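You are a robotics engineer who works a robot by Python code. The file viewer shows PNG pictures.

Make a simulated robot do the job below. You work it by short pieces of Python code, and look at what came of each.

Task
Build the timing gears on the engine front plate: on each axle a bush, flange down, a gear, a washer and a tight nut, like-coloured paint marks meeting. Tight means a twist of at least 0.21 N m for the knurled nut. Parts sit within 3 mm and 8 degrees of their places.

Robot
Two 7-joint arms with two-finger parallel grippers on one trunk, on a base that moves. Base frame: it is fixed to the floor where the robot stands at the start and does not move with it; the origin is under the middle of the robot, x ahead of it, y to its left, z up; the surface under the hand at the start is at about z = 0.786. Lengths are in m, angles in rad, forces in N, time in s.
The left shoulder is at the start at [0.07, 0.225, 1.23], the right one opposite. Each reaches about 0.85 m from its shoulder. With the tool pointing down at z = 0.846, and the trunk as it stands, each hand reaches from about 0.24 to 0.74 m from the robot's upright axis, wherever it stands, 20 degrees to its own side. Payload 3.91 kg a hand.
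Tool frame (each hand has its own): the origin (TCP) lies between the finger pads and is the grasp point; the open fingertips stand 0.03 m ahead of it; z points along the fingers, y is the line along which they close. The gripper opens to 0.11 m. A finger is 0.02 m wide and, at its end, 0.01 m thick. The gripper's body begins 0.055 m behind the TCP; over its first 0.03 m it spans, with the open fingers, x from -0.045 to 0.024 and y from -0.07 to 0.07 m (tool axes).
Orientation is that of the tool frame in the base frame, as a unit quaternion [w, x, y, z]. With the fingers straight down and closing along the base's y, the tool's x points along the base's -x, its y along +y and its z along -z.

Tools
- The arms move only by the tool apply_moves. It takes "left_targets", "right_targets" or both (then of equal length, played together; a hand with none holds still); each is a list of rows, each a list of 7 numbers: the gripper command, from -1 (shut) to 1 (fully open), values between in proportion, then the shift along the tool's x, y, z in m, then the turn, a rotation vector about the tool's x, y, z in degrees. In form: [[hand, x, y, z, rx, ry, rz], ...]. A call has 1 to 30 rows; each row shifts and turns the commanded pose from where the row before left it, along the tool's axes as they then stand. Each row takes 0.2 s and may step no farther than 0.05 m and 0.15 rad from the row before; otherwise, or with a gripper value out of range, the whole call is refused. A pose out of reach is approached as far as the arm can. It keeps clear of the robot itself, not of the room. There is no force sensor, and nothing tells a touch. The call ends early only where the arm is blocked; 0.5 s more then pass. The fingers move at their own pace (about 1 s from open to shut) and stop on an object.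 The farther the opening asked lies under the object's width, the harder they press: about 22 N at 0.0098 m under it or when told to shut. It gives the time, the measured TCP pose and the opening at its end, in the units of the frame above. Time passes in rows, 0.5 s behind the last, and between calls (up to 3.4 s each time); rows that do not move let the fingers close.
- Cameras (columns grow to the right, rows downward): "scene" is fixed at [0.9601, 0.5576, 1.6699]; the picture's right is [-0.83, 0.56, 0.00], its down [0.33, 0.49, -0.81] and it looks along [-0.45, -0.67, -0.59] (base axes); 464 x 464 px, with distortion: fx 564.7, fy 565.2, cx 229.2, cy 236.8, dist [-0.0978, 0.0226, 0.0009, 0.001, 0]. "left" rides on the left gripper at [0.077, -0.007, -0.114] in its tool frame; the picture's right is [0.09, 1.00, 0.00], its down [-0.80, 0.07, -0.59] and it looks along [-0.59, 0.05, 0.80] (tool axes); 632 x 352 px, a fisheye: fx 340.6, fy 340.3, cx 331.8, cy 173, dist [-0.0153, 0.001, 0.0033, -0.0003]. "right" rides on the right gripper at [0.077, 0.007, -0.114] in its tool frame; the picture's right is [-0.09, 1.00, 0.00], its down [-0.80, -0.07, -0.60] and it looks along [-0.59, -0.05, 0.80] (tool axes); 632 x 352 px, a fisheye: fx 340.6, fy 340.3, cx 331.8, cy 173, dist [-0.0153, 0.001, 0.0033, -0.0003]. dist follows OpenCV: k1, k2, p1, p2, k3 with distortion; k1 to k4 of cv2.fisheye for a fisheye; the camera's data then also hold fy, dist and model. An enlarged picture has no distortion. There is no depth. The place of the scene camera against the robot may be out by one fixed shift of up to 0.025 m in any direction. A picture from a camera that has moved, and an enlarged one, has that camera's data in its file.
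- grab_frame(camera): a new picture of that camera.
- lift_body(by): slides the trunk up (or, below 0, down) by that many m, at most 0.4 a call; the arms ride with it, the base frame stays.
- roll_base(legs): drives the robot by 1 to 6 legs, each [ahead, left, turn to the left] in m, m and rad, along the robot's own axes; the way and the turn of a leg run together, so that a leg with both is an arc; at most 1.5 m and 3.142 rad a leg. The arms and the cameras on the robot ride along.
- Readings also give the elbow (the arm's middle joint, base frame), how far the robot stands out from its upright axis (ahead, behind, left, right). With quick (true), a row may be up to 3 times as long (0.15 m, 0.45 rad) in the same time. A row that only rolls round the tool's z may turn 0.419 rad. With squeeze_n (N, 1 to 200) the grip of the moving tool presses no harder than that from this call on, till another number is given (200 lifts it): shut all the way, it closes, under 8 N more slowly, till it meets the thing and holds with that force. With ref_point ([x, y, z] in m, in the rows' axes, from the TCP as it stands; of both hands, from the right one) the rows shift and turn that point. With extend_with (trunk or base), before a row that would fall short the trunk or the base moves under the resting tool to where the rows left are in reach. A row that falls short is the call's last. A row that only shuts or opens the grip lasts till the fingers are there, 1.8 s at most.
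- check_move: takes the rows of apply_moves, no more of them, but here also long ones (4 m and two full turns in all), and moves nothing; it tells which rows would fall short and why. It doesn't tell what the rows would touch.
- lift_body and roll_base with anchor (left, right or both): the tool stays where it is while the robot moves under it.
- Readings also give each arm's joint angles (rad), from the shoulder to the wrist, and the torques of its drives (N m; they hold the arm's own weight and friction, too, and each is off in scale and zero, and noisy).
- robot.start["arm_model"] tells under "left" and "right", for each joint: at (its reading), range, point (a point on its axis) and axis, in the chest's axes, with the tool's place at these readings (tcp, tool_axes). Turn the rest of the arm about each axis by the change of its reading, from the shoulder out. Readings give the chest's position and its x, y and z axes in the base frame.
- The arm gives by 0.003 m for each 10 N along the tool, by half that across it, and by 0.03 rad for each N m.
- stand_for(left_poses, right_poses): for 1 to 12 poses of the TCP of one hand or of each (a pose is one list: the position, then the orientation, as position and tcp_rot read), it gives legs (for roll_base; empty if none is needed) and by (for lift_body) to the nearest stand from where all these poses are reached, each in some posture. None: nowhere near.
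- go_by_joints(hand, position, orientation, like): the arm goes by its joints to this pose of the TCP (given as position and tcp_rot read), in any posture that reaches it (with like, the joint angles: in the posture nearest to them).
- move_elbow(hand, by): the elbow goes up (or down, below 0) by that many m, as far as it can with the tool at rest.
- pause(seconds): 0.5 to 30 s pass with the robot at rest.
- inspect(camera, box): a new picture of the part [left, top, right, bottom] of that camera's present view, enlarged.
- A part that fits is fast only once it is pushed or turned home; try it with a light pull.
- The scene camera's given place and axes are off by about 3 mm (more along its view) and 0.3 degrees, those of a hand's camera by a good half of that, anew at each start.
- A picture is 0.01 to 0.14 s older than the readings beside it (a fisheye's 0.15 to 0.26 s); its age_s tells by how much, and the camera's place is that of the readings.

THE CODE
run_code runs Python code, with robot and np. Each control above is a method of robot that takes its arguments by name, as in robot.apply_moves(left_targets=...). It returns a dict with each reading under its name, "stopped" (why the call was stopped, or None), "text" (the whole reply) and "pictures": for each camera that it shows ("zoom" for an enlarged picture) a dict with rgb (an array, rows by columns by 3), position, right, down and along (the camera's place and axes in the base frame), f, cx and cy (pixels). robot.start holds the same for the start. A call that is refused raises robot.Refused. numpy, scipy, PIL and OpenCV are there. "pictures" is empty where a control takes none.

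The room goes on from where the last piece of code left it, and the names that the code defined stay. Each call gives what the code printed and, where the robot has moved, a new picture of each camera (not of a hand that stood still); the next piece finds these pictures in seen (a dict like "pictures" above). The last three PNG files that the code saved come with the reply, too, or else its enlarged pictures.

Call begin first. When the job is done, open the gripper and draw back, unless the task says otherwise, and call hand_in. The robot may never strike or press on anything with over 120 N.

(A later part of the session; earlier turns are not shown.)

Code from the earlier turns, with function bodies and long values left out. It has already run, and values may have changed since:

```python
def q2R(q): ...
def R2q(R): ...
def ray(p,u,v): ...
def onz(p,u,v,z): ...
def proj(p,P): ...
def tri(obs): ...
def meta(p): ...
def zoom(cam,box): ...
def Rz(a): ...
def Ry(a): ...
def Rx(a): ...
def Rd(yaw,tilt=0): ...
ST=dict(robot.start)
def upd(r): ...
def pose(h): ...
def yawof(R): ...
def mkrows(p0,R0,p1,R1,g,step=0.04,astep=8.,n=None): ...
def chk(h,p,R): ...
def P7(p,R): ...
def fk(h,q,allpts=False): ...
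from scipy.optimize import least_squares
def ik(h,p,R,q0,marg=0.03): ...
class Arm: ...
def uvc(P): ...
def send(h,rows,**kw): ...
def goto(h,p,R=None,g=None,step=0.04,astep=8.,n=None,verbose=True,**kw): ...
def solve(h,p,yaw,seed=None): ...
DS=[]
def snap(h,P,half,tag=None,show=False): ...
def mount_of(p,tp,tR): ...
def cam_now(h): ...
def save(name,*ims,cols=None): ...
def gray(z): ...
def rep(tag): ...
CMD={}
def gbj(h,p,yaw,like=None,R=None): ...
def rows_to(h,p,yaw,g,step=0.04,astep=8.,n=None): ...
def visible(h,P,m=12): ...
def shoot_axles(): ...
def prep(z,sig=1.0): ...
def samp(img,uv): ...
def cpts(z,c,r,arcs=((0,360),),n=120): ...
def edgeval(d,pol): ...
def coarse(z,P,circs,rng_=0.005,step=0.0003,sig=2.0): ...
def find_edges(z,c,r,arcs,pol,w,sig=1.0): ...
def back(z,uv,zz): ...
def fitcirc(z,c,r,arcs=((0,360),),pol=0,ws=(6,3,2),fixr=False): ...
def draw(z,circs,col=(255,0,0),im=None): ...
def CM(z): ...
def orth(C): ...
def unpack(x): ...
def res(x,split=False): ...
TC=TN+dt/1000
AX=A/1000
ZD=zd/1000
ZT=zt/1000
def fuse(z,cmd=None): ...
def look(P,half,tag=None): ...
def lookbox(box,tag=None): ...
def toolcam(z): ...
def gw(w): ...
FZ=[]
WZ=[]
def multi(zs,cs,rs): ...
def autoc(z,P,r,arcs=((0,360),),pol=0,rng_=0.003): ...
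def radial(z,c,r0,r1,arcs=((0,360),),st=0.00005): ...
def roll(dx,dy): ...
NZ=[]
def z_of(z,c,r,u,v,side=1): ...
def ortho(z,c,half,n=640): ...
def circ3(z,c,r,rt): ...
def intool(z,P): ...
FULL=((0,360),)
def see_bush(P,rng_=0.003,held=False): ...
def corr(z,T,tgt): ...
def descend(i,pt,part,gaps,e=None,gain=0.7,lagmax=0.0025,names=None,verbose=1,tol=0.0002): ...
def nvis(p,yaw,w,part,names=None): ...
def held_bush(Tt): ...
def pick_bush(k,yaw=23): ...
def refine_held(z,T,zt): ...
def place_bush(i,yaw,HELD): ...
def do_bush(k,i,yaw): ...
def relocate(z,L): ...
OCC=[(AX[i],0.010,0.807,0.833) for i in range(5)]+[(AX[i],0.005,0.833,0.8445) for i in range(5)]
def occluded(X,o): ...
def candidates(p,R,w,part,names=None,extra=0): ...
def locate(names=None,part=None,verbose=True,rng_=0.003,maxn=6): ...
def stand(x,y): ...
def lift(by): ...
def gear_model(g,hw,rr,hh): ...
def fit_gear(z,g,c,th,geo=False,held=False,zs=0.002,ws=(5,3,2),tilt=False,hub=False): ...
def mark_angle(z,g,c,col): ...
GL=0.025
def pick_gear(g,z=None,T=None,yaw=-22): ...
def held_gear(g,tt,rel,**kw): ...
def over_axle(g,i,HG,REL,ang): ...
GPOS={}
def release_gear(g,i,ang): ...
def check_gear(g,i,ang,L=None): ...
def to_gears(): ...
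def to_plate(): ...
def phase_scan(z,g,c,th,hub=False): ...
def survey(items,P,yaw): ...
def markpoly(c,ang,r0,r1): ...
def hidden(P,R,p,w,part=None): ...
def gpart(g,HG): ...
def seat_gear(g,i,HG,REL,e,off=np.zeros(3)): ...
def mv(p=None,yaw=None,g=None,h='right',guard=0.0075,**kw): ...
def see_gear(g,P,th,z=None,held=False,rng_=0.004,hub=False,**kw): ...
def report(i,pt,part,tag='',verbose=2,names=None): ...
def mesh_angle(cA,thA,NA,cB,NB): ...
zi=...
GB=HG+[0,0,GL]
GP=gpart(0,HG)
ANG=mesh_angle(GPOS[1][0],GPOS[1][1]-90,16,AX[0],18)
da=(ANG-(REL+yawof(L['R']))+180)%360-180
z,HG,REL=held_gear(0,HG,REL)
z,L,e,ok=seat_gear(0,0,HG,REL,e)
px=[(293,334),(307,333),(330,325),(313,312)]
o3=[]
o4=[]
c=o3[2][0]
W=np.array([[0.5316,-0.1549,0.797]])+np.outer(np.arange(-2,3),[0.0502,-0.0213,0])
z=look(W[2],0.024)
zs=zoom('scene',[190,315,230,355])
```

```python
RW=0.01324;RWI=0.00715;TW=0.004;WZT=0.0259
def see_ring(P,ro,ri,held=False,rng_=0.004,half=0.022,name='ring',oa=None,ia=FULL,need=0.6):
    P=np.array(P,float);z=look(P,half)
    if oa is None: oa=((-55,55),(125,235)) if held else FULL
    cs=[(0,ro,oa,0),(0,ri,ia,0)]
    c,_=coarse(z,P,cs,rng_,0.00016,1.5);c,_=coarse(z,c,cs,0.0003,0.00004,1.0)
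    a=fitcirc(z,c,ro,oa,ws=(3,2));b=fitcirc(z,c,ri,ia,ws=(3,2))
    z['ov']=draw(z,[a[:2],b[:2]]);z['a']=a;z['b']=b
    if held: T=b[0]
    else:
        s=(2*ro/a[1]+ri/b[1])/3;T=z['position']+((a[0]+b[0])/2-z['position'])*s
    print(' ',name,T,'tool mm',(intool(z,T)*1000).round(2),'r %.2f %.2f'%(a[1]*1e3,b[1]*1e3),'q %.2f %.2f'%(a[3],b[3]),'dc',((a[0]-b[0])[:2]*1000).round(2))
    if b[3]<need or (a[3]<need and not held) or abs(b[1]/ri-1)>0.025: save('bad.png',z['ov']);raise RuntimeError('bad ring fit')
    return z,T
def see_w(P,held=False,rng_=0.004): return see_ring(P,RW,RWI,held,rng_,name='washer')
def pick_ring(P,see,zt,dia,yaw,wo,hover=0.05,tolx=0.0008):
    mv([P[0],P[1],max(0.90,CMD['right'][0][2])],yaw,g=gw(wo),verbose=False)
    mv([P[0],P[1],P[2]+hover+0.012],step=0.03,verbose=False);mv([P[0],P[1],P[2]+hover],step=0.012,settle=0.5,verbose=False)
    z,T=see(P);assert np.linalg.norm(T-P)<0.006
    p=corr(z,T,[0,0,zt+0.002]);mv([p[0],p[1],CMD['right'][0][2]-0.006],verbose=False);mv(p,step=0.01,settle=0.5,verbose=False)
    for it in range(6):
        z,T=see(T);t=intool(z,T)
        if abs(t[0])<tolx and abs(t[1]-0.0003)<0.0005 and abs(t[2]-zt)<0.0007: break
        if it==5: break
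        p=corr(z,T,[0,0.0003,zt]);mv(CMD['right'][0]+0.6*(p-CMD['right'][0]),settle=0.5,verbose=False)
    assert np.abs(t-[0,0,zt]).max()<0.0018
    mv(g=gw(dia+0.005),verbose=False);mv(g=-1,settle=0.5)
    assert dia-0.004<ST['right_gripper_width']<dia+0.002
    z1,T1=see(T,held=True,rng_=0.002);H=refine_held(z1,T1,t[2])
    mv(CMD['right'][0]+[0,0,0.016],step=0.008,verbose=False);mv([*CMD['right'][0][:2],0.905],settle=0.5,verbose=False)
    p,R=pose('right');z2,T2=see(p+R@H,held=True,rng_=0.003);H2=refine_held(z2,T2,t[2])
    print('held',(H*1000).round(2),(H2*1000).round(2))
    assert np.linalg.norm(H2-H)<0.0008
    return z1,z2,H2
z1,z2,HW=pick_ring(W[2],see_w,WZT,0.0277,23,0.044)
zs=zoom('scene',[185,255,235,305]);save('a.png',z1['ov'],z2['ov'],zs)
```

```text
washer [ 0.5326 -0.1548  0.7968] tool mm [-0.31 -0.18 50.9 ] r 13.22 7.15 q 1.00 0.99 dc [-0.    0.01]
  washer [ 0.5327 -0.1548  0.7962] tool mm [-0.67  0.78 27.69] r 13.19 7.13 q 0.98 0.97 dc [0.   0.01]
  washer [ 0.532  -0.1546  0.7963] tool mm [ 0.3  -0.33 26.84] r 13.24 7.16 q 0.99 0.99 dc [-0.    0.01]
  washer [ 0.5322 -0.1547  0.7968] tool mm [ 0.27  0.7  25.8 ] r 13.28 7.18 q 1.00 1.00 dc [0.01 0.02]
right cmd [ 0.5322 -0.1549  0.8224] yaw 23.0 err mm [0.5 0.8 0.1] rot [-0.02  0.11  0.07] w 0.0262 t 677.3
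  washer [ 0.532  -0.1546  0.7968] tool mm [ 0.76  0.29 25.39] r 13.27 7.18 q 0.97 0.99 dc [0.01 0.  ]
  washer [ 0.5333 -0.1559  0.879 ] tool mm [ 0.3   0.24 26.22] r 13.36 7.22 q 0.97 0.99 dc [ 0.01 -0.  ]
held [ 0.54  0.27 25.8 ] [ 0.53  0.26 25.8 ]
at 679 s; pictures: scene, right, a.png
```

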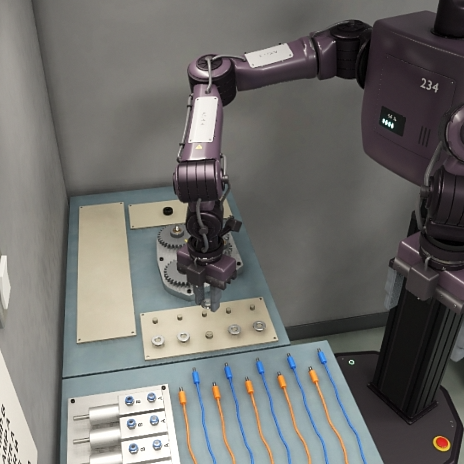

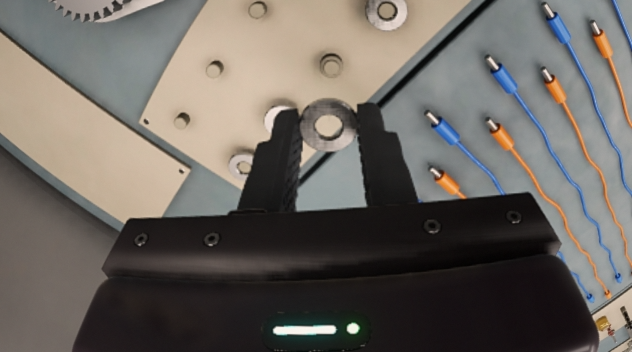

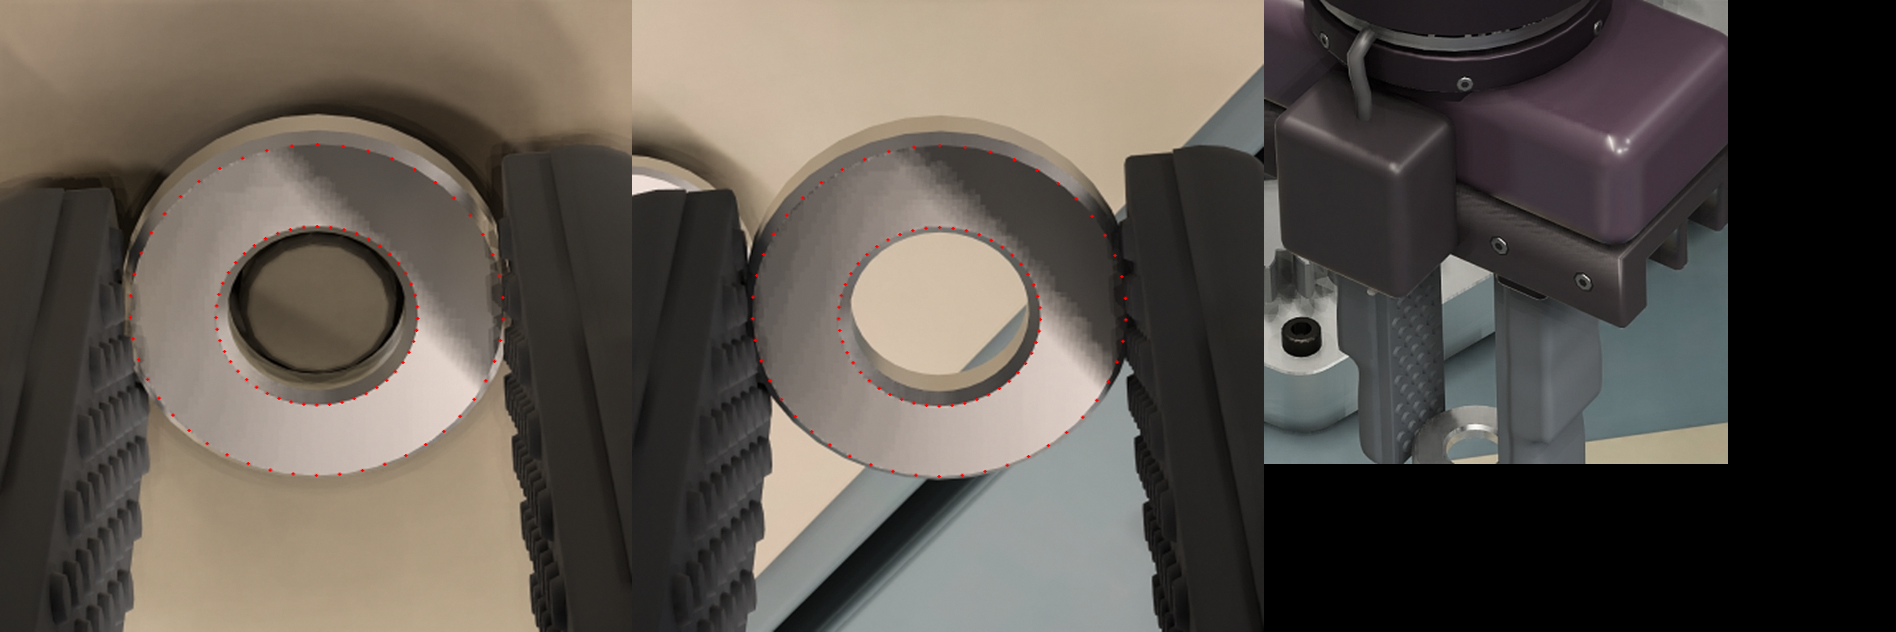

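```python
def wpart(H): return [(0.014,H[2],H[2]+TW,0.006)]
def best_yaw(i,part,w,opts,zs=(0.89,0.875,0.865)):
    sc=[(sum(min(4,len(candidates(np.array([*AX[i],zz]),Rd(y),w,part,extra=5))) for zz in zs)-abs(y-CMD['right'][2])/300,y) for y in opts]
    return max(sc)[1]
def place_washer(i,H,yaw=None):
    WB=H+[0,0,TW];WP=wpart(H)
    if yaw is None: yaw=best_yaw(i,WP,0.027,range(-15,200,15))
    p=np.array([*AX[i],0.905])-(Rd(yaw)@WB)*[1,1,0];mv(p,yaw,verbose=False)
    p[2]=ZT+WB[2]+0.013;mv(p,step=0.01,settle=0.5,verbose=False)
    pp,R=pose('right');z,T=see_w(pp+R@H,held=True,rng_=0.003);assert np.linalg.norm(refine_held(z,T,H[2])-H)<0.0006
    L,e,ok=descend(i,WB,WP,[0.008,0.004,0.0015],gain=0.6)
    if np.abs(e[:2]).max()>0.0009: L,e,ok=descend(i,WB,WP,[0.001],e,gain=0.6)
    assert ok and np.abs(e[:2]).max()<0.0013
    L,e,ok=descend(i,WB,WP,[-0.003,-0.007,-0.010,-0.0125],e,gain=0.6,lagmax=0.002)
    z,T=see_ring(L['p']+L['R']@H,RW,RWI,True,0.003,name='washer',ia=((-110,110),));print(' held now',refine_held(z,T,H[2])*1000)
    assert ok
    mv(g=gw(0.036),settle=0.5,verbose=False)
    mv(CMD['right'][0]+[0,0,0.024],step=0.008,verbose=False);mv(g=gw(0.06),settle=0.5,verbose=False)
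    OCC.append((AX[i],0.014,0.833,0.837))
    return z,check_washer(i)
def check_washer(i):
    L=locate(verbose=1)
    z,T=see_ring([*AX[i],ZD+0.034],RW,RWI,False,0.003,name='washer',ia=((-110,110),))
    a=z['a'];T=circ3(z,a[0],a[1],RW)
    print(' on axle',i,'washer top relative to disc',((L['p']+L['R']@intool(z,T)-[*AX[i],ZD])*1000).round(2))
    return z
za,zb=place_washer(2,HW);save('a.png',za['ov'],zb['ov'])
```

```text
washer [ 0.4137 -0.3928  0.8644] tool mm [ 0.92  0.31 25.12] r 13.23 7.16 q 0.96 1.00 dc [0.   0.01]
start part - axle tip mm [-0.08  0.5  12.61] | true-cmd [ 0.14  0.51 -0.39] n 4 rms 0.04 tilt [-0.4  7.2  2.1] 683.1
gap 8.0 part - axle tip mm [ 0.38 -0.63  8.41] | true-cmd [ 0.59 -0.36  0.02] n 3 rms 0.03 tilt [1.  7.1 2.7] 684.4
gap 4.0 part - axle tip mm [ 0.49 -0.07  4.18] | true-cmd [ 0.92 -0.14  0.2 ] n 3 rms 0.02 tilt [0.  6.8 2.7] 685.5
gap 1.5 part - axle tip mm [-0.55 -0.09  1.42] | true-cmd [ 0.18 -0.18  0.12] n 4 rms 0.02 tilt [0.5 7.3 2.4] 686.5
gap -3.0 part - axle tip mm [ 0.15 -0.42 -3.23] | true-cmd [ 0.57 -0.52 -0.12] n 4 rms 0.03 tilt [0.6 7.9 2.6] 687.9
gap -7.0 part - axle tip mm [ 0.06 -0.16 -7.08] | true-cmd [ 0.49 -0.49 -0.2 ] n 4 rms 0.02 tilt [-0.1  8.2  2.4] 688.8
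gap -10.0 part - axle tip mm [-0.25 -0.68 -9.84] | true-cmd [ 0.16 -1.   -0.03] n 4 rms 0.01 tilt [-0.4  7.3  2.1] 689.8
gap -12.5 part - axle tip mm [ -0.63   0.71 -11.82] | true-cmd [-0.38 -0.05  0.64] n 4 rms 0.03 tilt [0.8 7.  2.7] 690.9
  washer [ 0.4134 -0.3914  0.8392] tool mm [ 0.76  0.28 25.47] r 13.24 7.17 q 0.99 0.95 dc [-0.  0.]
 held now [ 0.5777  0.2602 25.7955]
  washer [ 0.4136 -0.3929  0.8354] tool mm [ 0.28 -0.35 52.9 ] r 13.12 7.09 q 1.00 0.97 dc [0.01 0.02]
 on axle 2 washer top relative to disc [-0.01 -0.06 33.02]
at 695 s; pictures: scene, right, a.png
```

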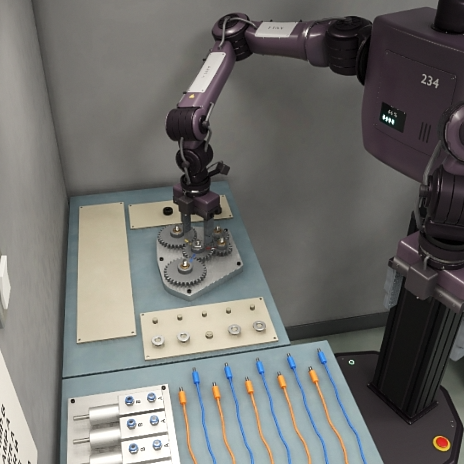

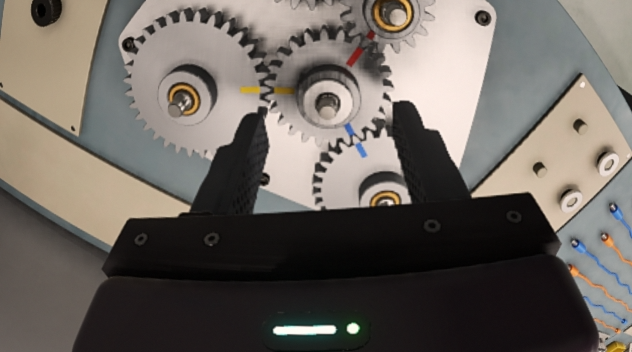

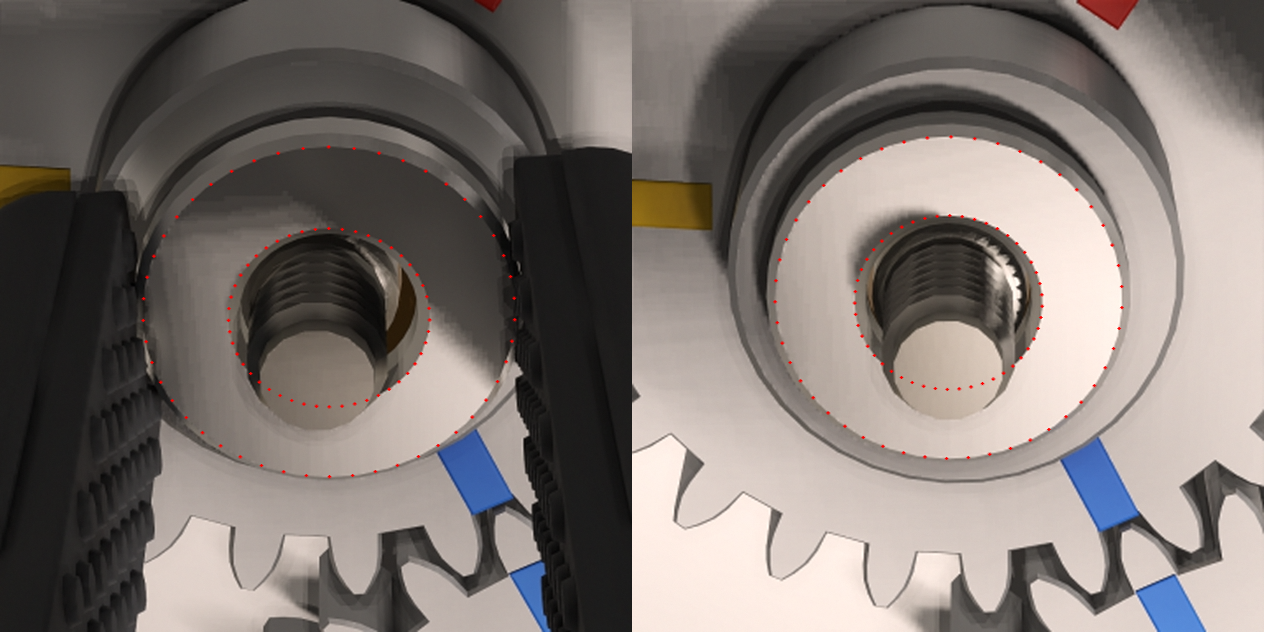

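```python
def do_washer(k,i):
    mv([*CMD['right'][0][:2],0.905],verbose=False)
    z1,z2,H=pick_ring(W[k],see_w,WZT,0.0277,23,0.044)
    return place_washer(i,H)
ims=[]
for k,i in((3,4),(4,3)):
    za,zb=do_washer(k,i);ims+=[za['ov'],zb['ov']]
save('a.png',*ims,cols=2)
```

```text
washer [ 0.5834 -0.1764  0.7966] tool mm [-1.15 -2.26 50.19] r 13.20 7.14 q 1.00 0.97 dc [0.   0.01]
  washer [ 0.5835 -0.1765  0.7959] tool mm [ 0.98  1.34 28.3 ] r 13.17 7.12 q 0.99 0.99 dc [0.01 0.01]
  washer [ 0.5829 -0.1762  0.7963] tool mm [-0.26  0.44 26.47] r 13.26 7.18 q 0.99 0.98 dc [0.   0.02]
right cmd [ 0.583  -0.1775  0.8233] yaw 23.0 err mm [ 0.1  0.6 -0.7] rot [-0.02  0.11 -0.27] w 0.0268 t 704.8
  washer [ 0.5829 -0.1765  0.7963] tool mm [-0.08  0.25 26.84] r 13.24 7.16 q 0.92 0.99 dc [ 0.01 -0.  ]
  washer [ 0.5832 -0.1766  0.8798] tool mm [ 0.1   0.27 26.5 ] r 13.22 7.16 q 0.93 0.97 dc [0.02 0.02]
held [ 0.12  0.27 26.47] [ 0.12  0.27 26.47]
  washer [ 0.4798 -0.3422  0.8657] tool mm [ 0.48  0.32 25.8 ] r 13.28 7.12 q 0.93 0.97 dc [ 0.1  -0.09]
start part - axle tip mm [-0.06 -0.82 13.55] | true-cmd [-0.09 -0.82  0.55] n 4 rms 0.02 tilt [-0.1 -0.9  0.3] 710.4
gap 8.0 part - axle tip mm [-0.31  1.15  7.35] | true-cmd [-0.37  0.65 -0.1 ] n 4 rms 0.02 tilt [ 0.2 -2.   0.6] 711.7
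gap 4.0 part - axle tip mm [ 0.65 -0.25  3.57] | true-cmd [ 0.42 -0.04 -0.53] n 4 rms 0.02 tilt [-0.5 -1.4  0.2] 712.8
gap 1.5 part - axle tip mm [-0.59 -0.65  1.37] | true-cmd [-0.41 -0.61 -0.67] n 4 rms 0.02 tilt [ 0.  -0.8  0.2] 714.0
gap -3.0 part - axle tip mm [-0.72 -0.25 -2.83] | true-cmd [-0.88 -0.59 -0.5 ] n 5 rms 0.03 tilt [-0.  -0.5  0.4] 715.3
gap -7.0 part - axle tip mm [ 0.36 -0.01 -8.08] | true-cmd [-0.27 -0.5  -1.57] n 5 rms 0.02 tilt [-0.4 -1.6  0.5] 716.5
gap -10.0 part - axle tip mm [ 0.25  0.12 -9.58] | true-cmd [-0.15 -0.38 -1.15] n 5 rms 0.02 tilt [-0.2 -1.2  0.2] 717.8
gap -12.5 part - axle tip mm [  0.43   0.65 -12.32] | true-cmd [ 0.15  0.16 -0.97] n 5 rms 0.03 tilt [-0.4 -1.9  0.5] 718.8
  washer [ 0.481  -0.3409  0.8388] tool mm [-0.24  0.26 27.13] r 13.32 7.18 q 0.97 0.99 dc [ 0.06 -0.02]
 held now [ 0.1277  0.2896 26.4673]
  washer [ 0.4805 -0.341   0.8358] tool mm [ 1.41 -0.26 54.31] r 13.15 7.12 q 0.97 1.00 dc [ 0.02 -0.  ]
 on axle 4 washer top relative to disc [ 0.23  0.05 32.71]
  washer [ 0.6339 -0.1969  0.797 ] tool mm [-2.18  0.57 50.48] r 13.23 7.16 q 0.99 0.98 dc [-0.  0.]
  washer [ 0.6342 -0.1969  0.7961] tool mm [-0.06 -0.97 27.51] r 13.15 7.12 q 1.00 0.99 dc [-0. -0.]
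  washer [ 0.6341 -0.1966  0.7972] tool mm [-0.19 -0.24 25.88] r 13.33 7.22 q 0.99 0.97 dc [ 0. -0.]
  washer [ 0.6337 -0.1964  0.7967] tool mm [ 0.85  0.77 26.23] r 13.18 7.14 q 1.00 0.99 dc [-0.01  0.01]
  washer [ 0.6337 -0.1962  0.7967] tool mm [ 0.25  1.03 25.94] r 13.23 7.16 q 0.98 0.98 dc [-0. -0.]
  washer [ 0.6335 -0.1968  0.7965] tool mm [ 0.52  0.24 25.54] r 13.21 7.15 q 1.00 0.98 dc [0. 0.]
right cmd [ 0.6334 -0.1967  0.8232] yaw 23.0 err mm [ 0.2  0.2 -1.6] rot [-0.27  0.18  0.07] w 0.0264 t 736.3
  washer [ 0.6339 -0.1964  0.7965] tool mm [-0.59  0.22 25.81] r 13.25 7.17 q 0.99 0.97 dc [-0.01  0.01]
  washer [ 0.6329 -0.1969  0.8793] tool mm [-0.31  0.26 25.26] r 13.29 7.15 q 1.00 0.97 dc [ 0.12 -0.08]
held [-0.44  0.23 25.54] [-0.46  0.24 25.54]
  washer [ 0.425  -0.4758  0.8648] tool mm [-0.42  0.25 25.53] r 13.33 7.16 q 0.97 0.99 dc [ 0.12 -0.06]
start part - axle tip mm [ 0.   -0.07 14.56] | true-cmd [-0.03  0.    1.56] n 6 rms 0.03 tilt [-2.3 -1.1 -5.5] 743.2
gap 8.0 part - axle tip mm [-0.28 -0.93  7.27] | true-cmd [-0.24 -0.87  0.83] n 5 rms 0.04 tilt [-2.3  1.2  2.5] 744.3
gap 4.0 part - axle tip mm [-0.36  0.72  3.5 ] | true-cmd [-0.5   0.21  0.34] n 5 rms 0.04 tilt [-1.8  0.7  2.3] 745.6
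gap 1.5 part - axle tip mm [ 0.03 -0.52  1.57] | true-cmd [-0.34 -0.61  0.41] n 5 rms 0.04 tilt [-1.4  0.3  2.7] 746.6
gap -3.0 part - axle tip mm [ 0.61  0.16 -3.01] | true-cmd [ 0.26 -0.22  0.4 ] n 6 rms 0.04 tilt [-1.9  1.1  2.8] 747.8
gap -7.0 part - axle tip mm [-0.13 -0.36 -7.69] | true-cmd [-0.14 -0.74 -0.29] n 6 rms 0.04 tilt [-2.   0.3  2.4] 748.9
gap -10.0 part - axle tip mm [-0.85  0.23 -9.54] | true-cmd [-0.86 -0.36  0.17] n 6 rms 0.04 tilt [-2.2  0.4  2.2] 749.9
gap -12.5 part - axle tip mm [ -0.53   0.33 -12.06] | true-cmd [-1.02 -0.13  0.61] n 5 rms 0.04 tilt [-1.9  1.3  2.6] 751.0
  washer [ 0.4251 -0.4753  0.839 ] tool mm [-0.18  0.22 25.19] r 13.19 7.13 q 0.99 1.00 dc [-0.01  0.03]
 held now [-0.3775  0.2026 25.5406]
  washer [ 0.425  -0.4761  0.8359] tool mm [-0.34 -1.13 52.13] r 13.16 7.11 q 1.00 1.00 dc [-0.01  0.01]
 on axle 3 washer top relative to disc [ 0.31 -0.18 33.  ]
at 755 s; pictures: scene, right, a.png
```

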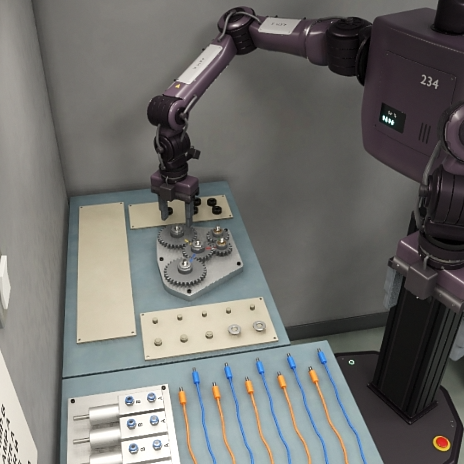

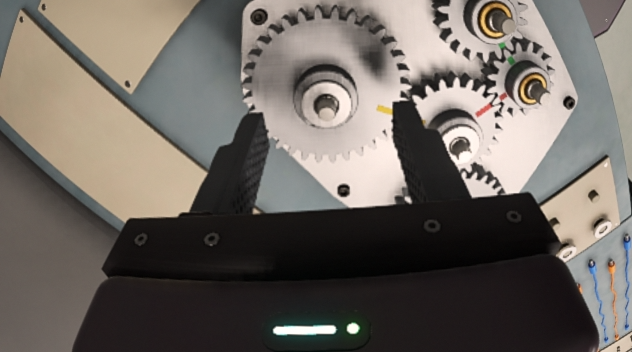

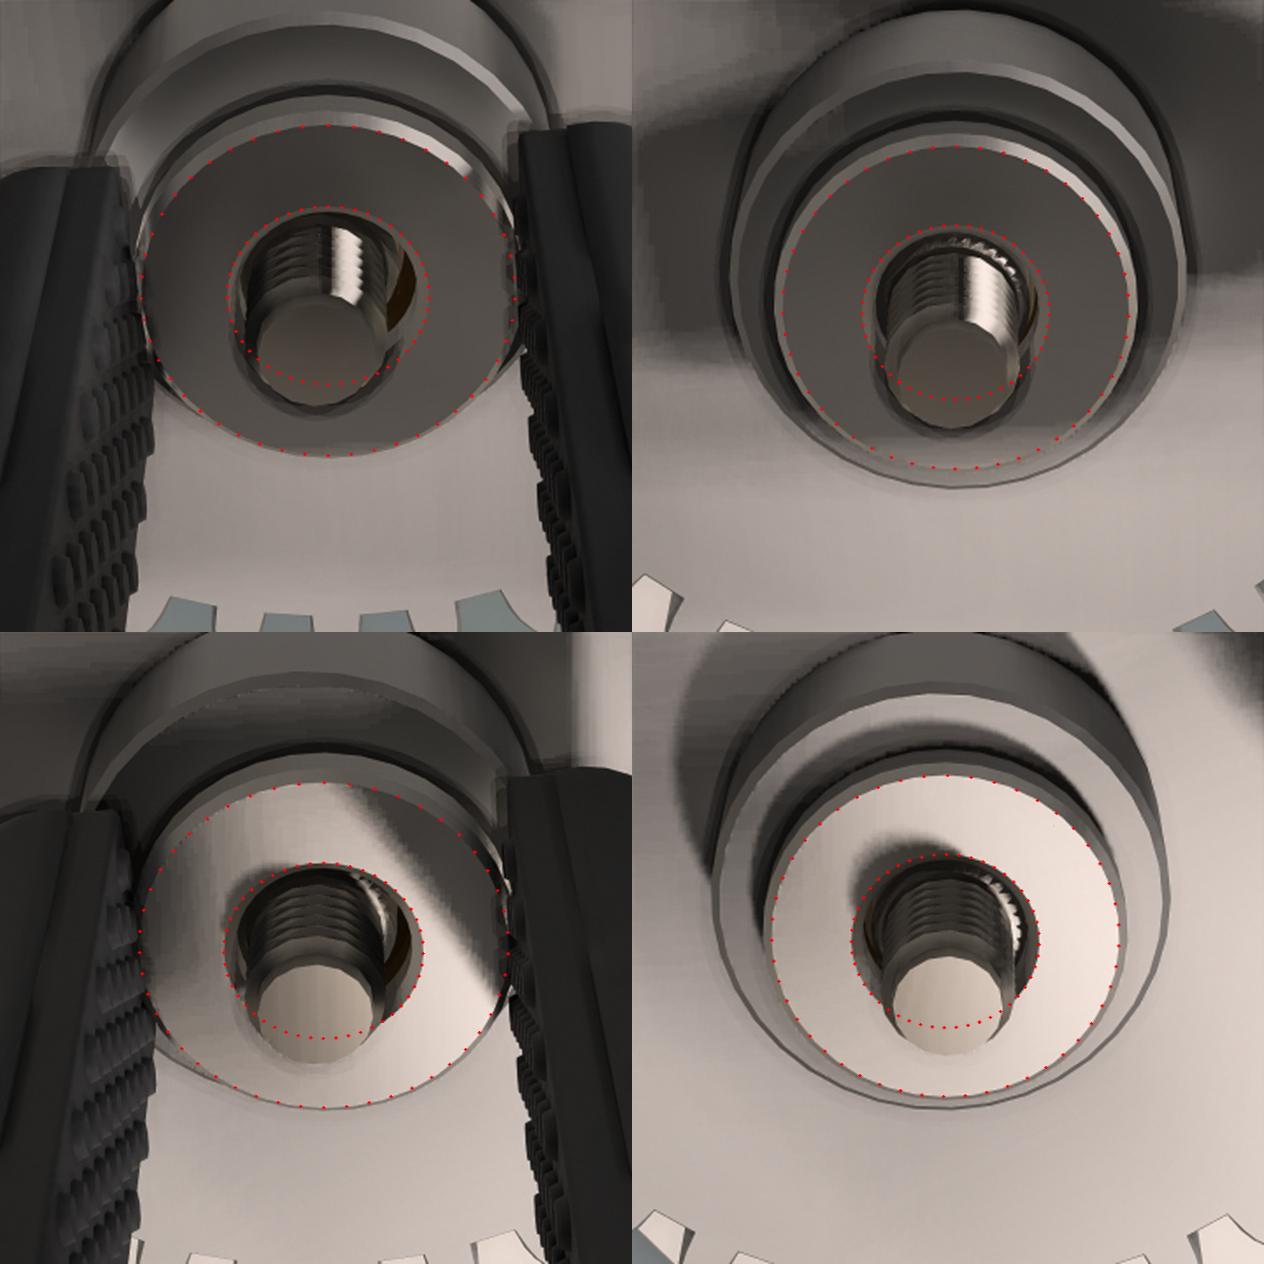

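```python
ims=[]
for k,i in((1,0),(0,1)):
    za,zb=do_washer(k,i);ims+=[za['ov'],zb['ov']]
save('a.png',*ims,cols=2)
```

```text
washer [ 0.4806 -0.134   0.7966] tool mm [-0.22 -0.14 49.63] r 13.20 7.14 q 0.99 0.99 dc [0.   0.01]
  washer [ 0.4811 -0.1334  0.7962] tool mm [ 0.15 -0.11 27.39] r 13.19 7.13 q 0.97 0.98 dc [0.01 0.01]
  washer [ 0.4818 -0.1333  0.7967] tool mm [ 0.01  0.87 26.4 ] r 13.29 7.18 q 0.96 0.99 dc [0.   0.01]
  washer [ 0.4818 -0.1334  0.7965] tool mm [-0.08  0.19 26.83] r 13.22 7.14 q 0.97 0.99 dc [0.   0.02]
  washer [ 0.4812 -0.1335  0.7967] tool mm [ 0.33  0.28 26.07] r 13.25 7.17 q 0.97 0.99 dc [0.   0.01]
right cmd [ 0.4815 -0.1337  0.8235] yaw 23.0 err mm [ 0.6  0.6 -1.7] rot [-0.02  0.11 -0.16] w 0.0263 t 767.3
  washer [ 0.482  -0.1332  0.7967] tool mm [ 0.54  0.26 25.73] r 13.25 7.16 q 0.92 1.00 dc [ 0.01 -0.  ]
  washer [ 0.4806 -0.1328  0.8768] tool mm [-0.08  0.2  26.86] r 13.35 7.22 q 1.00 0.99 dc [0.   0.02]
held [ 0.36  0.25 26.07] [ 0.36  0.25 26.07]
  washer [ 0.3394 -0.417   0.8639] tool mm [ 0.51  0.27 25.83] r 13.27 7.16 q 1.00 0.99 dc [0.01 0.01]
start part - axle tip mm [ 1.09  0.17 12.7 ] | true-cmd [ 1.18  0.12 -0.3 ] n 4 rms 0.04 tilt [1.4 3.3 1.2] 773.5
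gap 8.0 part - axle tip mm [ 0.   -0.49  7.63] | true-cmd [ 0.76 -0.54 -0.67] n 4 rms 0.04 tilt [2.  3.3 1.1] 774.8
gap 4.0 part - axle tip mm [-0.39  0.49  3.93] | true-cmd [ 0.36  0.17 -0.74] n 4 rms 0.06 tilt [0.8 3.2 1. ] 775.8
gap 1.5 part - axle tip mm [-0.29  0.66  2.24] | true-cmd [ 0.24  0.62 -0.  ] n 4 rms 0.06 tilt [1.5 3.7 1.2] 776.8
gap -3.0 part - axle tip mm [-0.18 -0.12 -3.77] | true-cmd [ 0.17  0.27 -0.77] n 5 rms 0.06 tilt [0.4 3.3 0.9] 778.1
gap -7.0 part - axle tip mm [-0.57 -0.88 -6.41] | true-cmd [-0.21 -0.53 -0.18] n 5 rms 0.07 tilt [1.6 3.9 1. ] 779.1
gap -10.0 part - axle tip mm [ 0.38  0.32 -9.67] | true-cmd [0.37 0.15 0.16] n 5 rms 0.06 tilt [1.2 2.8 0.7] 780.3
gap -12.5 part - axle tip mm [ -0.15  -0.44 -11.75] | true-cmd [ 0.06 -0.41  0.91] n 4 rms 0.07 tilt [0.8 2.9 0.5] 781.3
  washer [ 0.3387 -0.4177  0.8393] tool mm [ 0.69  0.25 25.59] r 13.22 7.14 q 0.99 1.00 dc [0.02 0.02]
 held now [ 0.4324  0.2241 26.0652]
  washer [ 0.3394 -0.4164  0.8356] tool mm [-0.3  -0.62 51.99] r 13.14 7.09 q 1.00 0.84 dc [0.02 0.01]
 on axle 0 washer top relative to disc [ 0.15  0.27 33.07]
  washer [ 0.4304 -0.1123  0.7965] tool mm [ 2.17 -0.03 50.29] r 13.20 7.13 q 1.00 0.99 dc [0.01 0.01]
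  washer [ 0.4299 -0.1122  0.7969] tool mm [-0.04  1.24 28.01] r 13.27 7.17 q 1.00 0.98 dc [0.   0.01]
  washer [ 0.4309 -0.1126  0.7961] tool mm [-0.32 -0.02 26.69] r 13.16 7.11 q 0.99 1.00 dc [0.   0.01]
  washer [ 0.4307 -0.1121  0.7963] tool mm [-0.01  0.13 26.15] r 13.25 7.17 q 0.99 0.98 dc [0.   0.01]
right cmd [ 0.4293 -0.1127  0.8229] yaw 23.0 err mm [ 0.9  0.3 -0.3] rot [-0.02  0.11 -0.04] w 0.0265 t 796.2
  washer [ 0.4307 -0.1123  0.7963] tool mm [-0.61  0.26 26.65] r 13.33 7.20 q 1.00 1.00 dc [ 0.01 -0.02]
  washer [ 0.4282 -0.1113  0.8793] tool mm [-0.12  0.28 25.83] r 13.24 7.15 q 0.99 1.00 dc [ 0.02 -0.01]
held [-0.33  0.29 26.15] [-0.29  0.26 26.15]
  washer [ 0.3599 -0.3701  0.8622] tool mm [-0.57  0.22 26.73] r 13.30 7.20 q 1.00 1.00 dc [ 0.01 -0.01]
start part - axle tip mm [ 1.03 -0.29 12.14] | true-cmd [ 1.03 -0.15 -0.86] n 4 rms 0.06 tilt [-4.8  0.1 -5.1] 802.5
gap 8.0 part - axle tip mm [0.86 0.15 8.21] | true-cmd [ 1.48  0.11 -0.64] n 4 rms 0.06 tilt [-4.6  0.2 -4.9] 803.9
gap 4.0 part - axle tip mm [0.52 0.17 4.15] | true-cmd [ 1.68  0.15 -0.49] n 4 rms 0.04 tilt [-5.2  0.8 -5.1] 805.0
gap 1.5 part - axle tip mm [-0.62  0.32  1.53] | true-cmd [ 0.85  0.3  -0.47] n 5 rms 0.04 tilt [-5.1  0.9 -5.1] 806.0
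gap -3.0 part - axle tip mm [-0.18 -0.47 -3.63] | true-cmd [ 0.91 -0.3  -1.09] n 5 rms 0.05 tilt [-5.   0.9 -5. ] 807.2
gap -7.0 part - axle tip mm [-0.55 -0.88 -6.25] | true-cmd [ 0.55 -0.99 -0.35] n 5 rms 0.04 tilt [-4.9  0.9 -4.9] 808.2
gap -10.0 part - axle tip mm [ 0.08  0.28 -9.9 ] | true-cmd [ 0.81 -0.37 -0.25] n 5 rms 0.06 tilt [-4.5 -0.4 -5.2] 809.2
gap -12.5 part - axle tip mm [  0.19   0.36 -12.61] | true-cmd [ 0.94 -0.11 -0.36] n 5 rms 0.05 tilt [-4.9  0.2 -5. ] 810.3
  washer [ 0.3585 -0.369   0.8385] tool mm [-0.28  0.31 26.14] r 13.28 7.17 q 1.00 0.95 dc [ 0.04 -0.02]
 held now [-0.2825  0.3075 26.1472]
  washer [ 0.3584 -0.3691  0.8357] tool mm [-0.47  0.2  52.96] r 13.15 7.10 q 1.00 0.95 dc [0.01 0.01]
 on axle 1 washer top relative to disc [ 0.32  0.28 32.99]
at 814 s; pictures: scene, right, a.png
```

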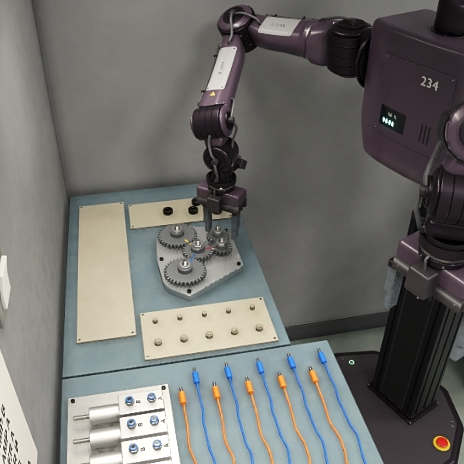

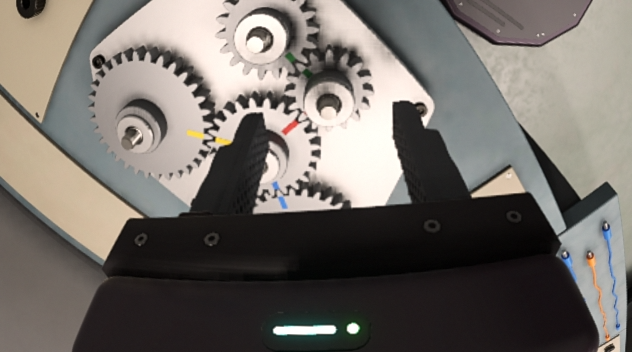

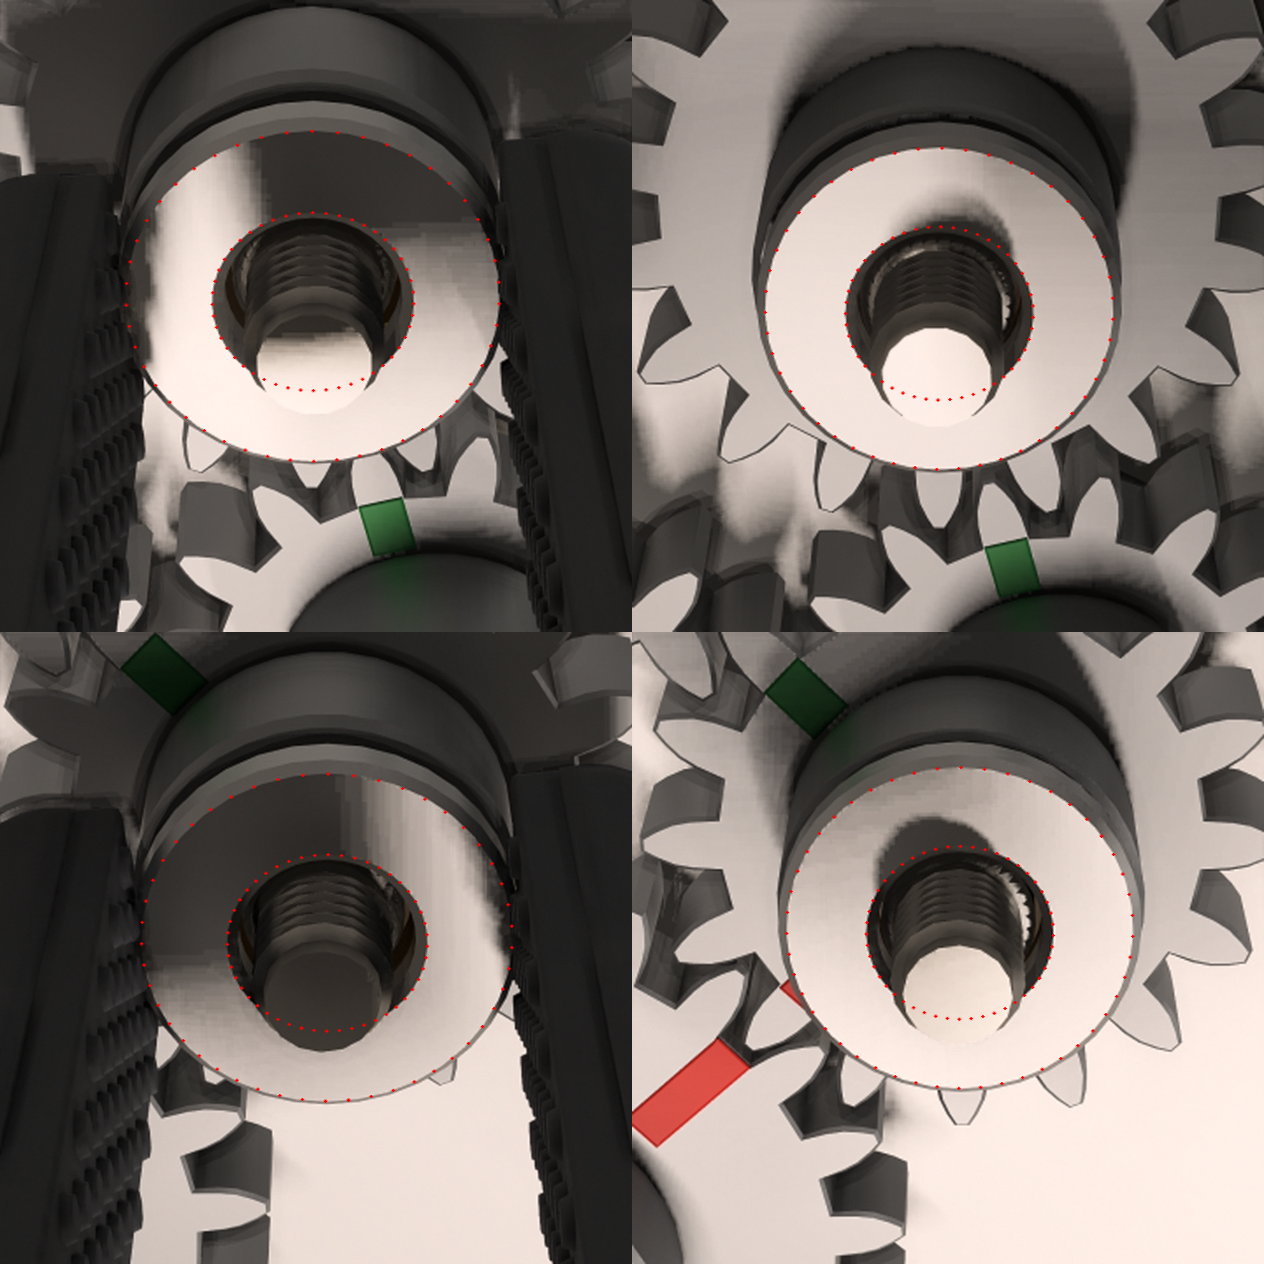

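```python
o=toolcam(FZ[2])
for uv in [(1427-1264,373),(1701-1264,352),(1452-1264,370),(1677-1264,350),(1400-1264,440),(1720-1264,420)]:
    d=ray(o,*uv);print('finger',(TC+d*(0.009-TC[0])/d[0])*1000)
RN=0.01275;RNI=0.00609
N=np.array([[0.3753,-0.6193,0.80],[0.3145,-0.5835,0.80],[0.2850,-0.6165,0.80],[0.2605,-0.5465,0.80],[0.2500,-0.5895,0.80]])
mv([*CMD['right'][0][:2],0.905],verbose=False);mv([0.42,-0.47,0.905],-22,g=gw(0.08),verbose=False)
obs=[]
for dx,dy,zz in((0,0,0.89),(-0.03,0.075,0.86),(0.045,0.0,0.86),(0.0,0.0,0.852),(-0.02,-0.03,0.87)):
    P=N[0]+Rz(-22)@np.array([dx,dy,0]);mv([P[0],P[1],zz],settle=0.5,verbose=False)
    z=look(N[0],0.02);z['rgb']=np.clip((z['rgb']/255.)**0.55*255,0,255).astype(np.uint8)
    c,_=coarse(z,N[0],[(0,RN,((-70,70),),0),(0,RNI,FULL,0)],0.004,0.00016,1.5);b=fitcirc(z,c,RNI,ws=(4,3,2));a=fitcirc(z,b[0],RN,((-100,100),),ws=(4,3,2))
    print(b,a);obs.append((z,b,a))
gd=[o for o in obs if o[1][3]>0.7]
print(multi([o[0] for o in gd],[o[1][0] for o in gd],[o[1][1] for o in gd]))
save('a.png',*[draw(z,[a[:2],b[:2]]) for z,b,a in obs])
```

```text
finger [  9.     -30.5477   2.9591]
finger [ 9.     30.6709  2.6857]
finger [  9.     -24.9168   3.412 ]
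finger [ 9.    25.663  4.381]
finger [  9.     -31.1671 -21.5249]
finger [  9.      29.7421 -22.6452]
(array([ 0.3745, -0.6196,  0.8   ]), np.float64(0.006109380432386347), 0.0013741369991482344, 0.9416666666666667) (array([ 0.3745, -0.6196,  0.8   ]), np.float64(0.012609003811785851), 0.0028207386509162546, 1.0)
(array([ 0.3715, -0.6232,  0.8   ]), np.float64(0.006124974394601938), 0.04554710415946417, 0.325) (array([ 0.3713, -0.623 ,  0.8   ]), np.float64(0.012680976278149186), 0.05805124735783984, 0.30303030303030304)
right cmd [ 0.417  -0.6362  0.86  ] yaw -22.0 err mm [ 1.9  0.3 -5.2] rot [-0.09  0.13  0.1 ] w 0.0805 t 823.3
(array([ 0.3755, -0.6205,  0.8   ]), np.float64(0.00603662814118509), 0.0031458604984968552, 0.9833333333333333) (array([ 0.3755, -0.6205,  0.8   ]), np.float64(0.012505695383408136), 0.008420541195727438, 1.0)
(array([ 0.3736, -0.6196,  0.8   ]), np.float64(0.0060476624522518545), 0.003677165246673386, 0.8666666666666667) (array([ 0.3735, -0.6196,  0.8   ]), np.float64(0.012465834384958633), 0.014672903369416623, 1.0)
(array([ 0.3736, -0.6206,  0.8   ]), np.float64(0.00606937812553248), 0.000674576221112666, 0.975) (array([ 0.3735, -0.6206,  0.8   ]), np.float64(0.01258101042483058), 0.0065364003083674405, 0.9696969696969697)
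(array([ 0.3765, -0.6211,  0.7938]), array([0.35, 0.22, 0.4 , 0.33]), array([6.29, 6.26, 6.28, 6.28]))
at 826 s; pictures: scene, right, a.png
```

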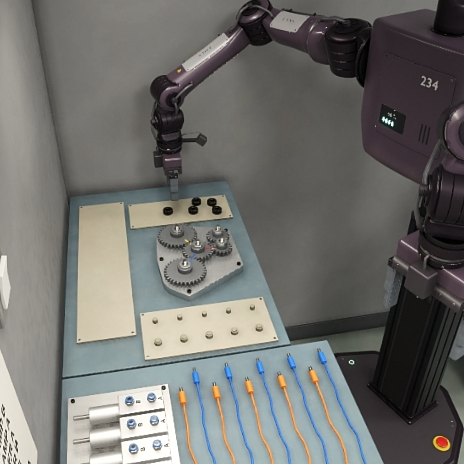

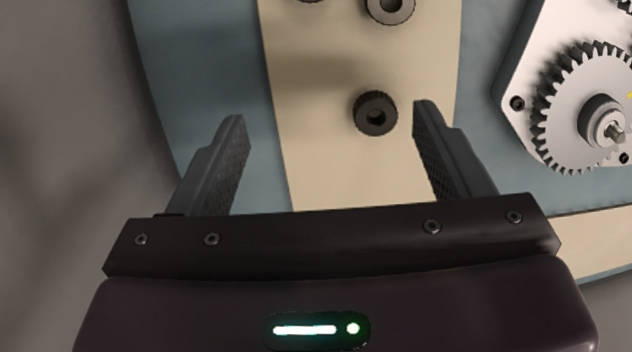

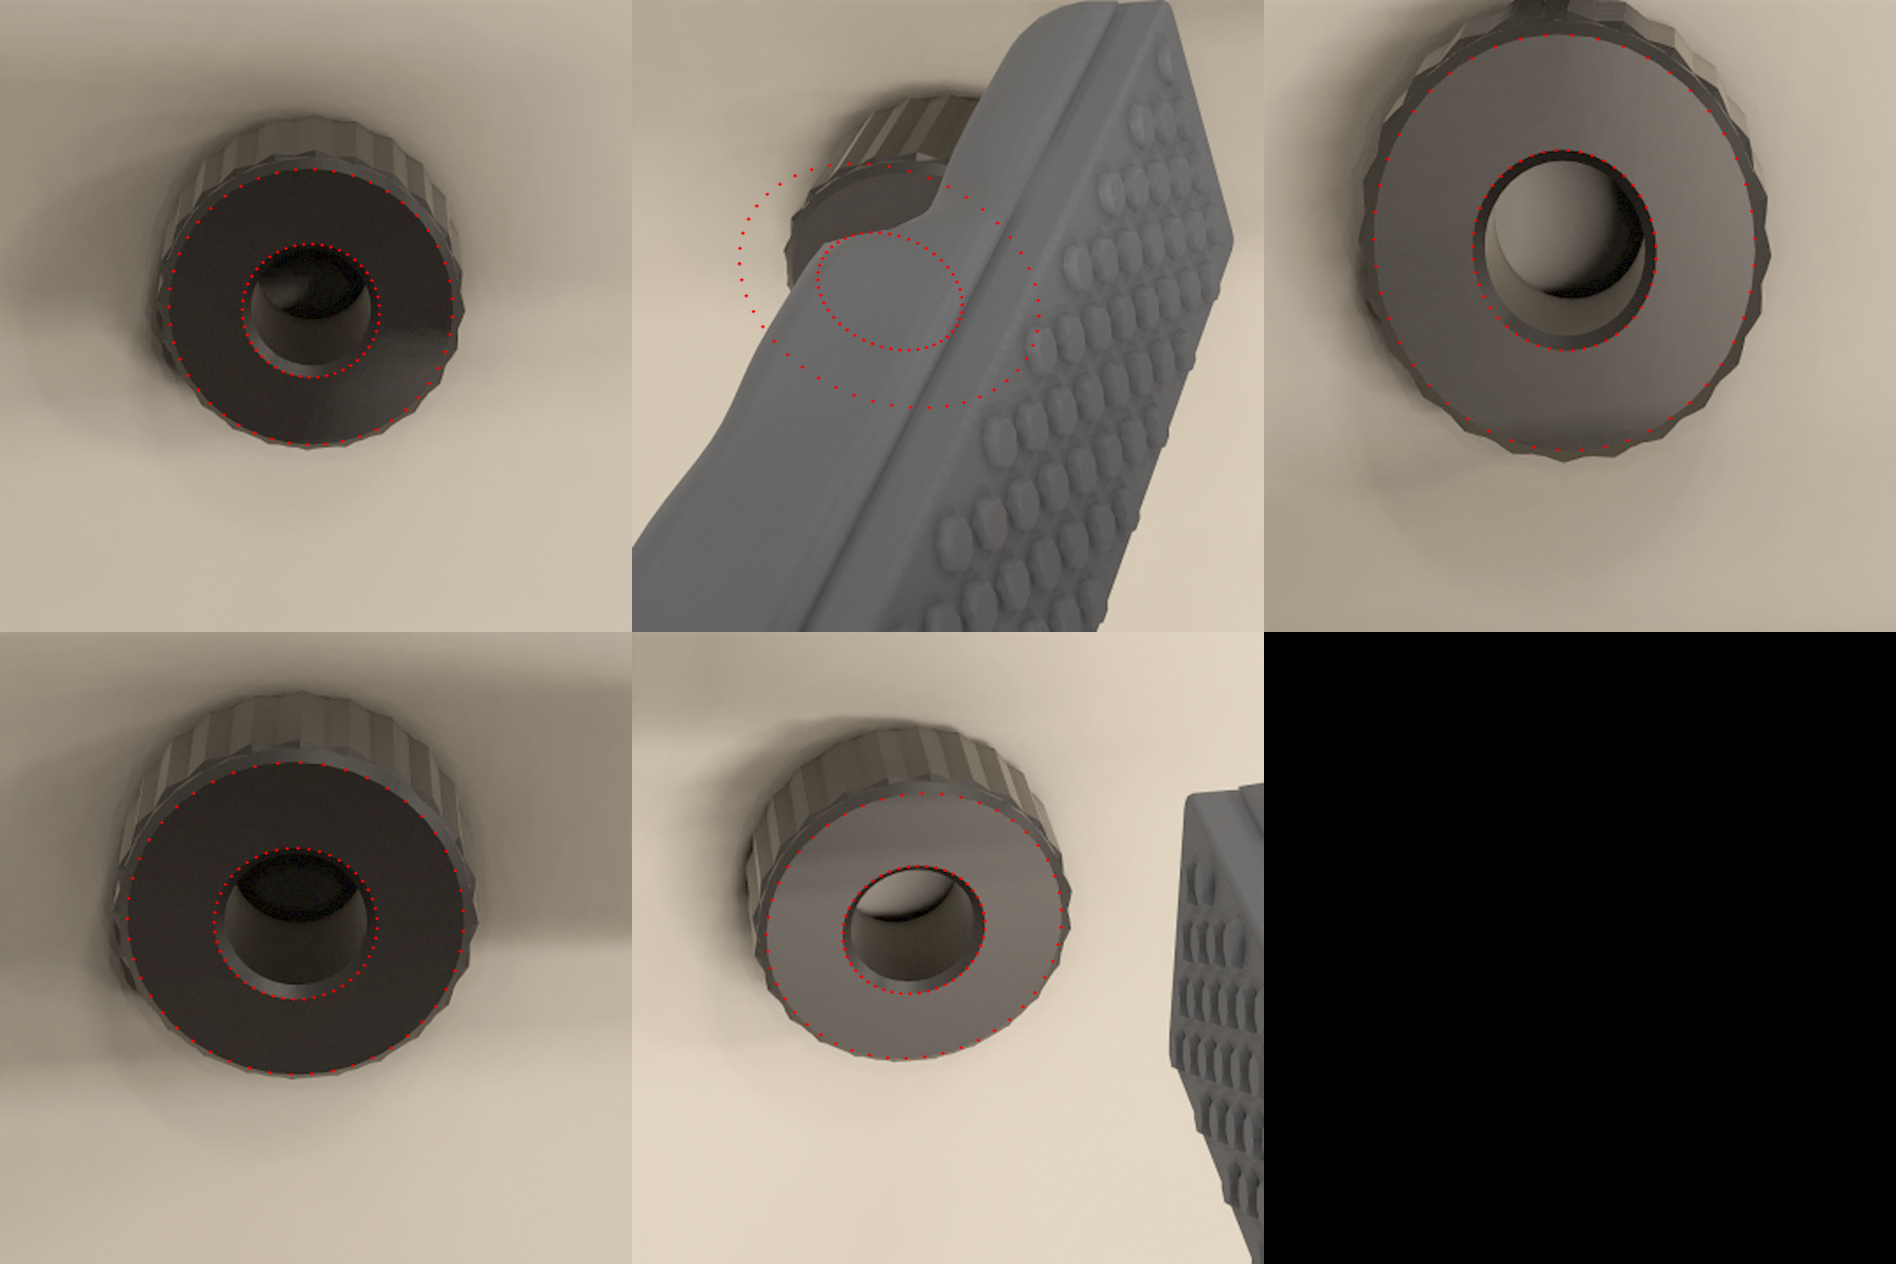

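```python
al=[(o[0],o[1]) for o in gd]
for z in NZ:
    z2=dict(z);z2.pop('_g1.0',None);z2.pop('_g1.5',None);z2['rgb']=np.clip((z['rgb']/255.)**0.55*255,0,255).astype(np.uint8)
    b=autoc(z2,[0.3753,-0.6193,0.80],RNI,rng_=0.001)
    if b[3]>0.6: al.append((z2,b))
def f(x):
    out=[]
    for z,b in al:
        T=circ3(z,b[0],b[1],x[3]/1000);out+=list((T*1000-x[:3])/0.6)
    return out
s=least_squares(f,[375,-620,797,6.15]);print(len(al),s.x,np.sqrt(np.diag(np.linalg.inv(s.jac.T@s.jac))))
_look=look
GAM=[1.0]
def look(P,half,tag=None):
    z=_look(P,half,tag)
    if GAM[0]!=1: z['rgb']=np.clip((z['rgb']/255.)**GAM[0]*255,0,255).astype(np.uint8)
    if len(DS)>40: del DS[:20]
    return z
RNI=0.00617;RN=0.01275;HN=0.012;NZT=0.0226
def see_n(P,held=False,rng_=0.004,**kw):
    GAM[0]=0.55
    try: return see_ring(P,RN,RNI,held,rng_,name='nut',oa=((-60,60),) if held else ((-110,110),),need=0.5,**kw)
    finally: GAM[0]=1.0
N[:,2]=0.7975;N[0,:2]=s.x[:2]/1000
z1,z2,HNUT=pick_ring(N[0],see_n,NZT,0.0275,-22,0.042,hover=0.052,tolx=0.0005)
save('a.png',z1['ov'],z2['ov'])
```

```text
7 [ 375.2223 -620.1948  797.9086    6.1458] [0.247  0.2512 0.6324 0.0196]
  nut [ 0.3761 -0.6201  0.7974] tool mm [-0.55 -0.46 51.76] r 12.74 6.17 q 1.00 0.86 dc [-0.  0.]
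  nut [ 0.3755 -0.6207  0.7973] tool mm [ 0.07 -0.38 23.57] r 12.73 6.17 q 1.00 0.88 dc [-0.01  0.01]
  nut [ 0.3763 -0.6202  0.7975] tool mm [ 0.02  0.89 23.31] r 12.76 6.19 q 1.00 0.93 dc [-0.01  0.01]
  nut [ 0.3751 -0.6201  0.7974] tool mm [ 0.6   0.37 22.89] r 12.73 6.17 q 1.00 0.86 dc [-0.01  0.  ]
  nut [ 0.3756 -0.6201  0.7973] tool mm [ 0.12  0.67 22.43] r 12.74 6.17 q 1.00 0.84 dc [-0.01 -0.01]
right cmd [ 0.3751 -0.6207  0.8212] yaw -22.0 err mm [-0.1 -0.3 -0.7] rot [0.07 0.34 0.1 ] w 0.0253 t 836.6
  nut [ 0.3755 -0.6216  0.7973] tool mm [-0.48  0.16 23.48] r 12.86 6.21 q 1.00 0.91 dc [ 0.03 -0.03]
  nut [ 0.3747 -0.6208  0.8812] tool mm [-0.09  0.23 22.73] r 12.78 6.18 q 1.00 0.83 dc [-0.04 -0.01]
held [ 0.11  0.22 22.43] [ 0.08  0.25 22.43]
at 839 s; pictures: scene, right, a.png
```

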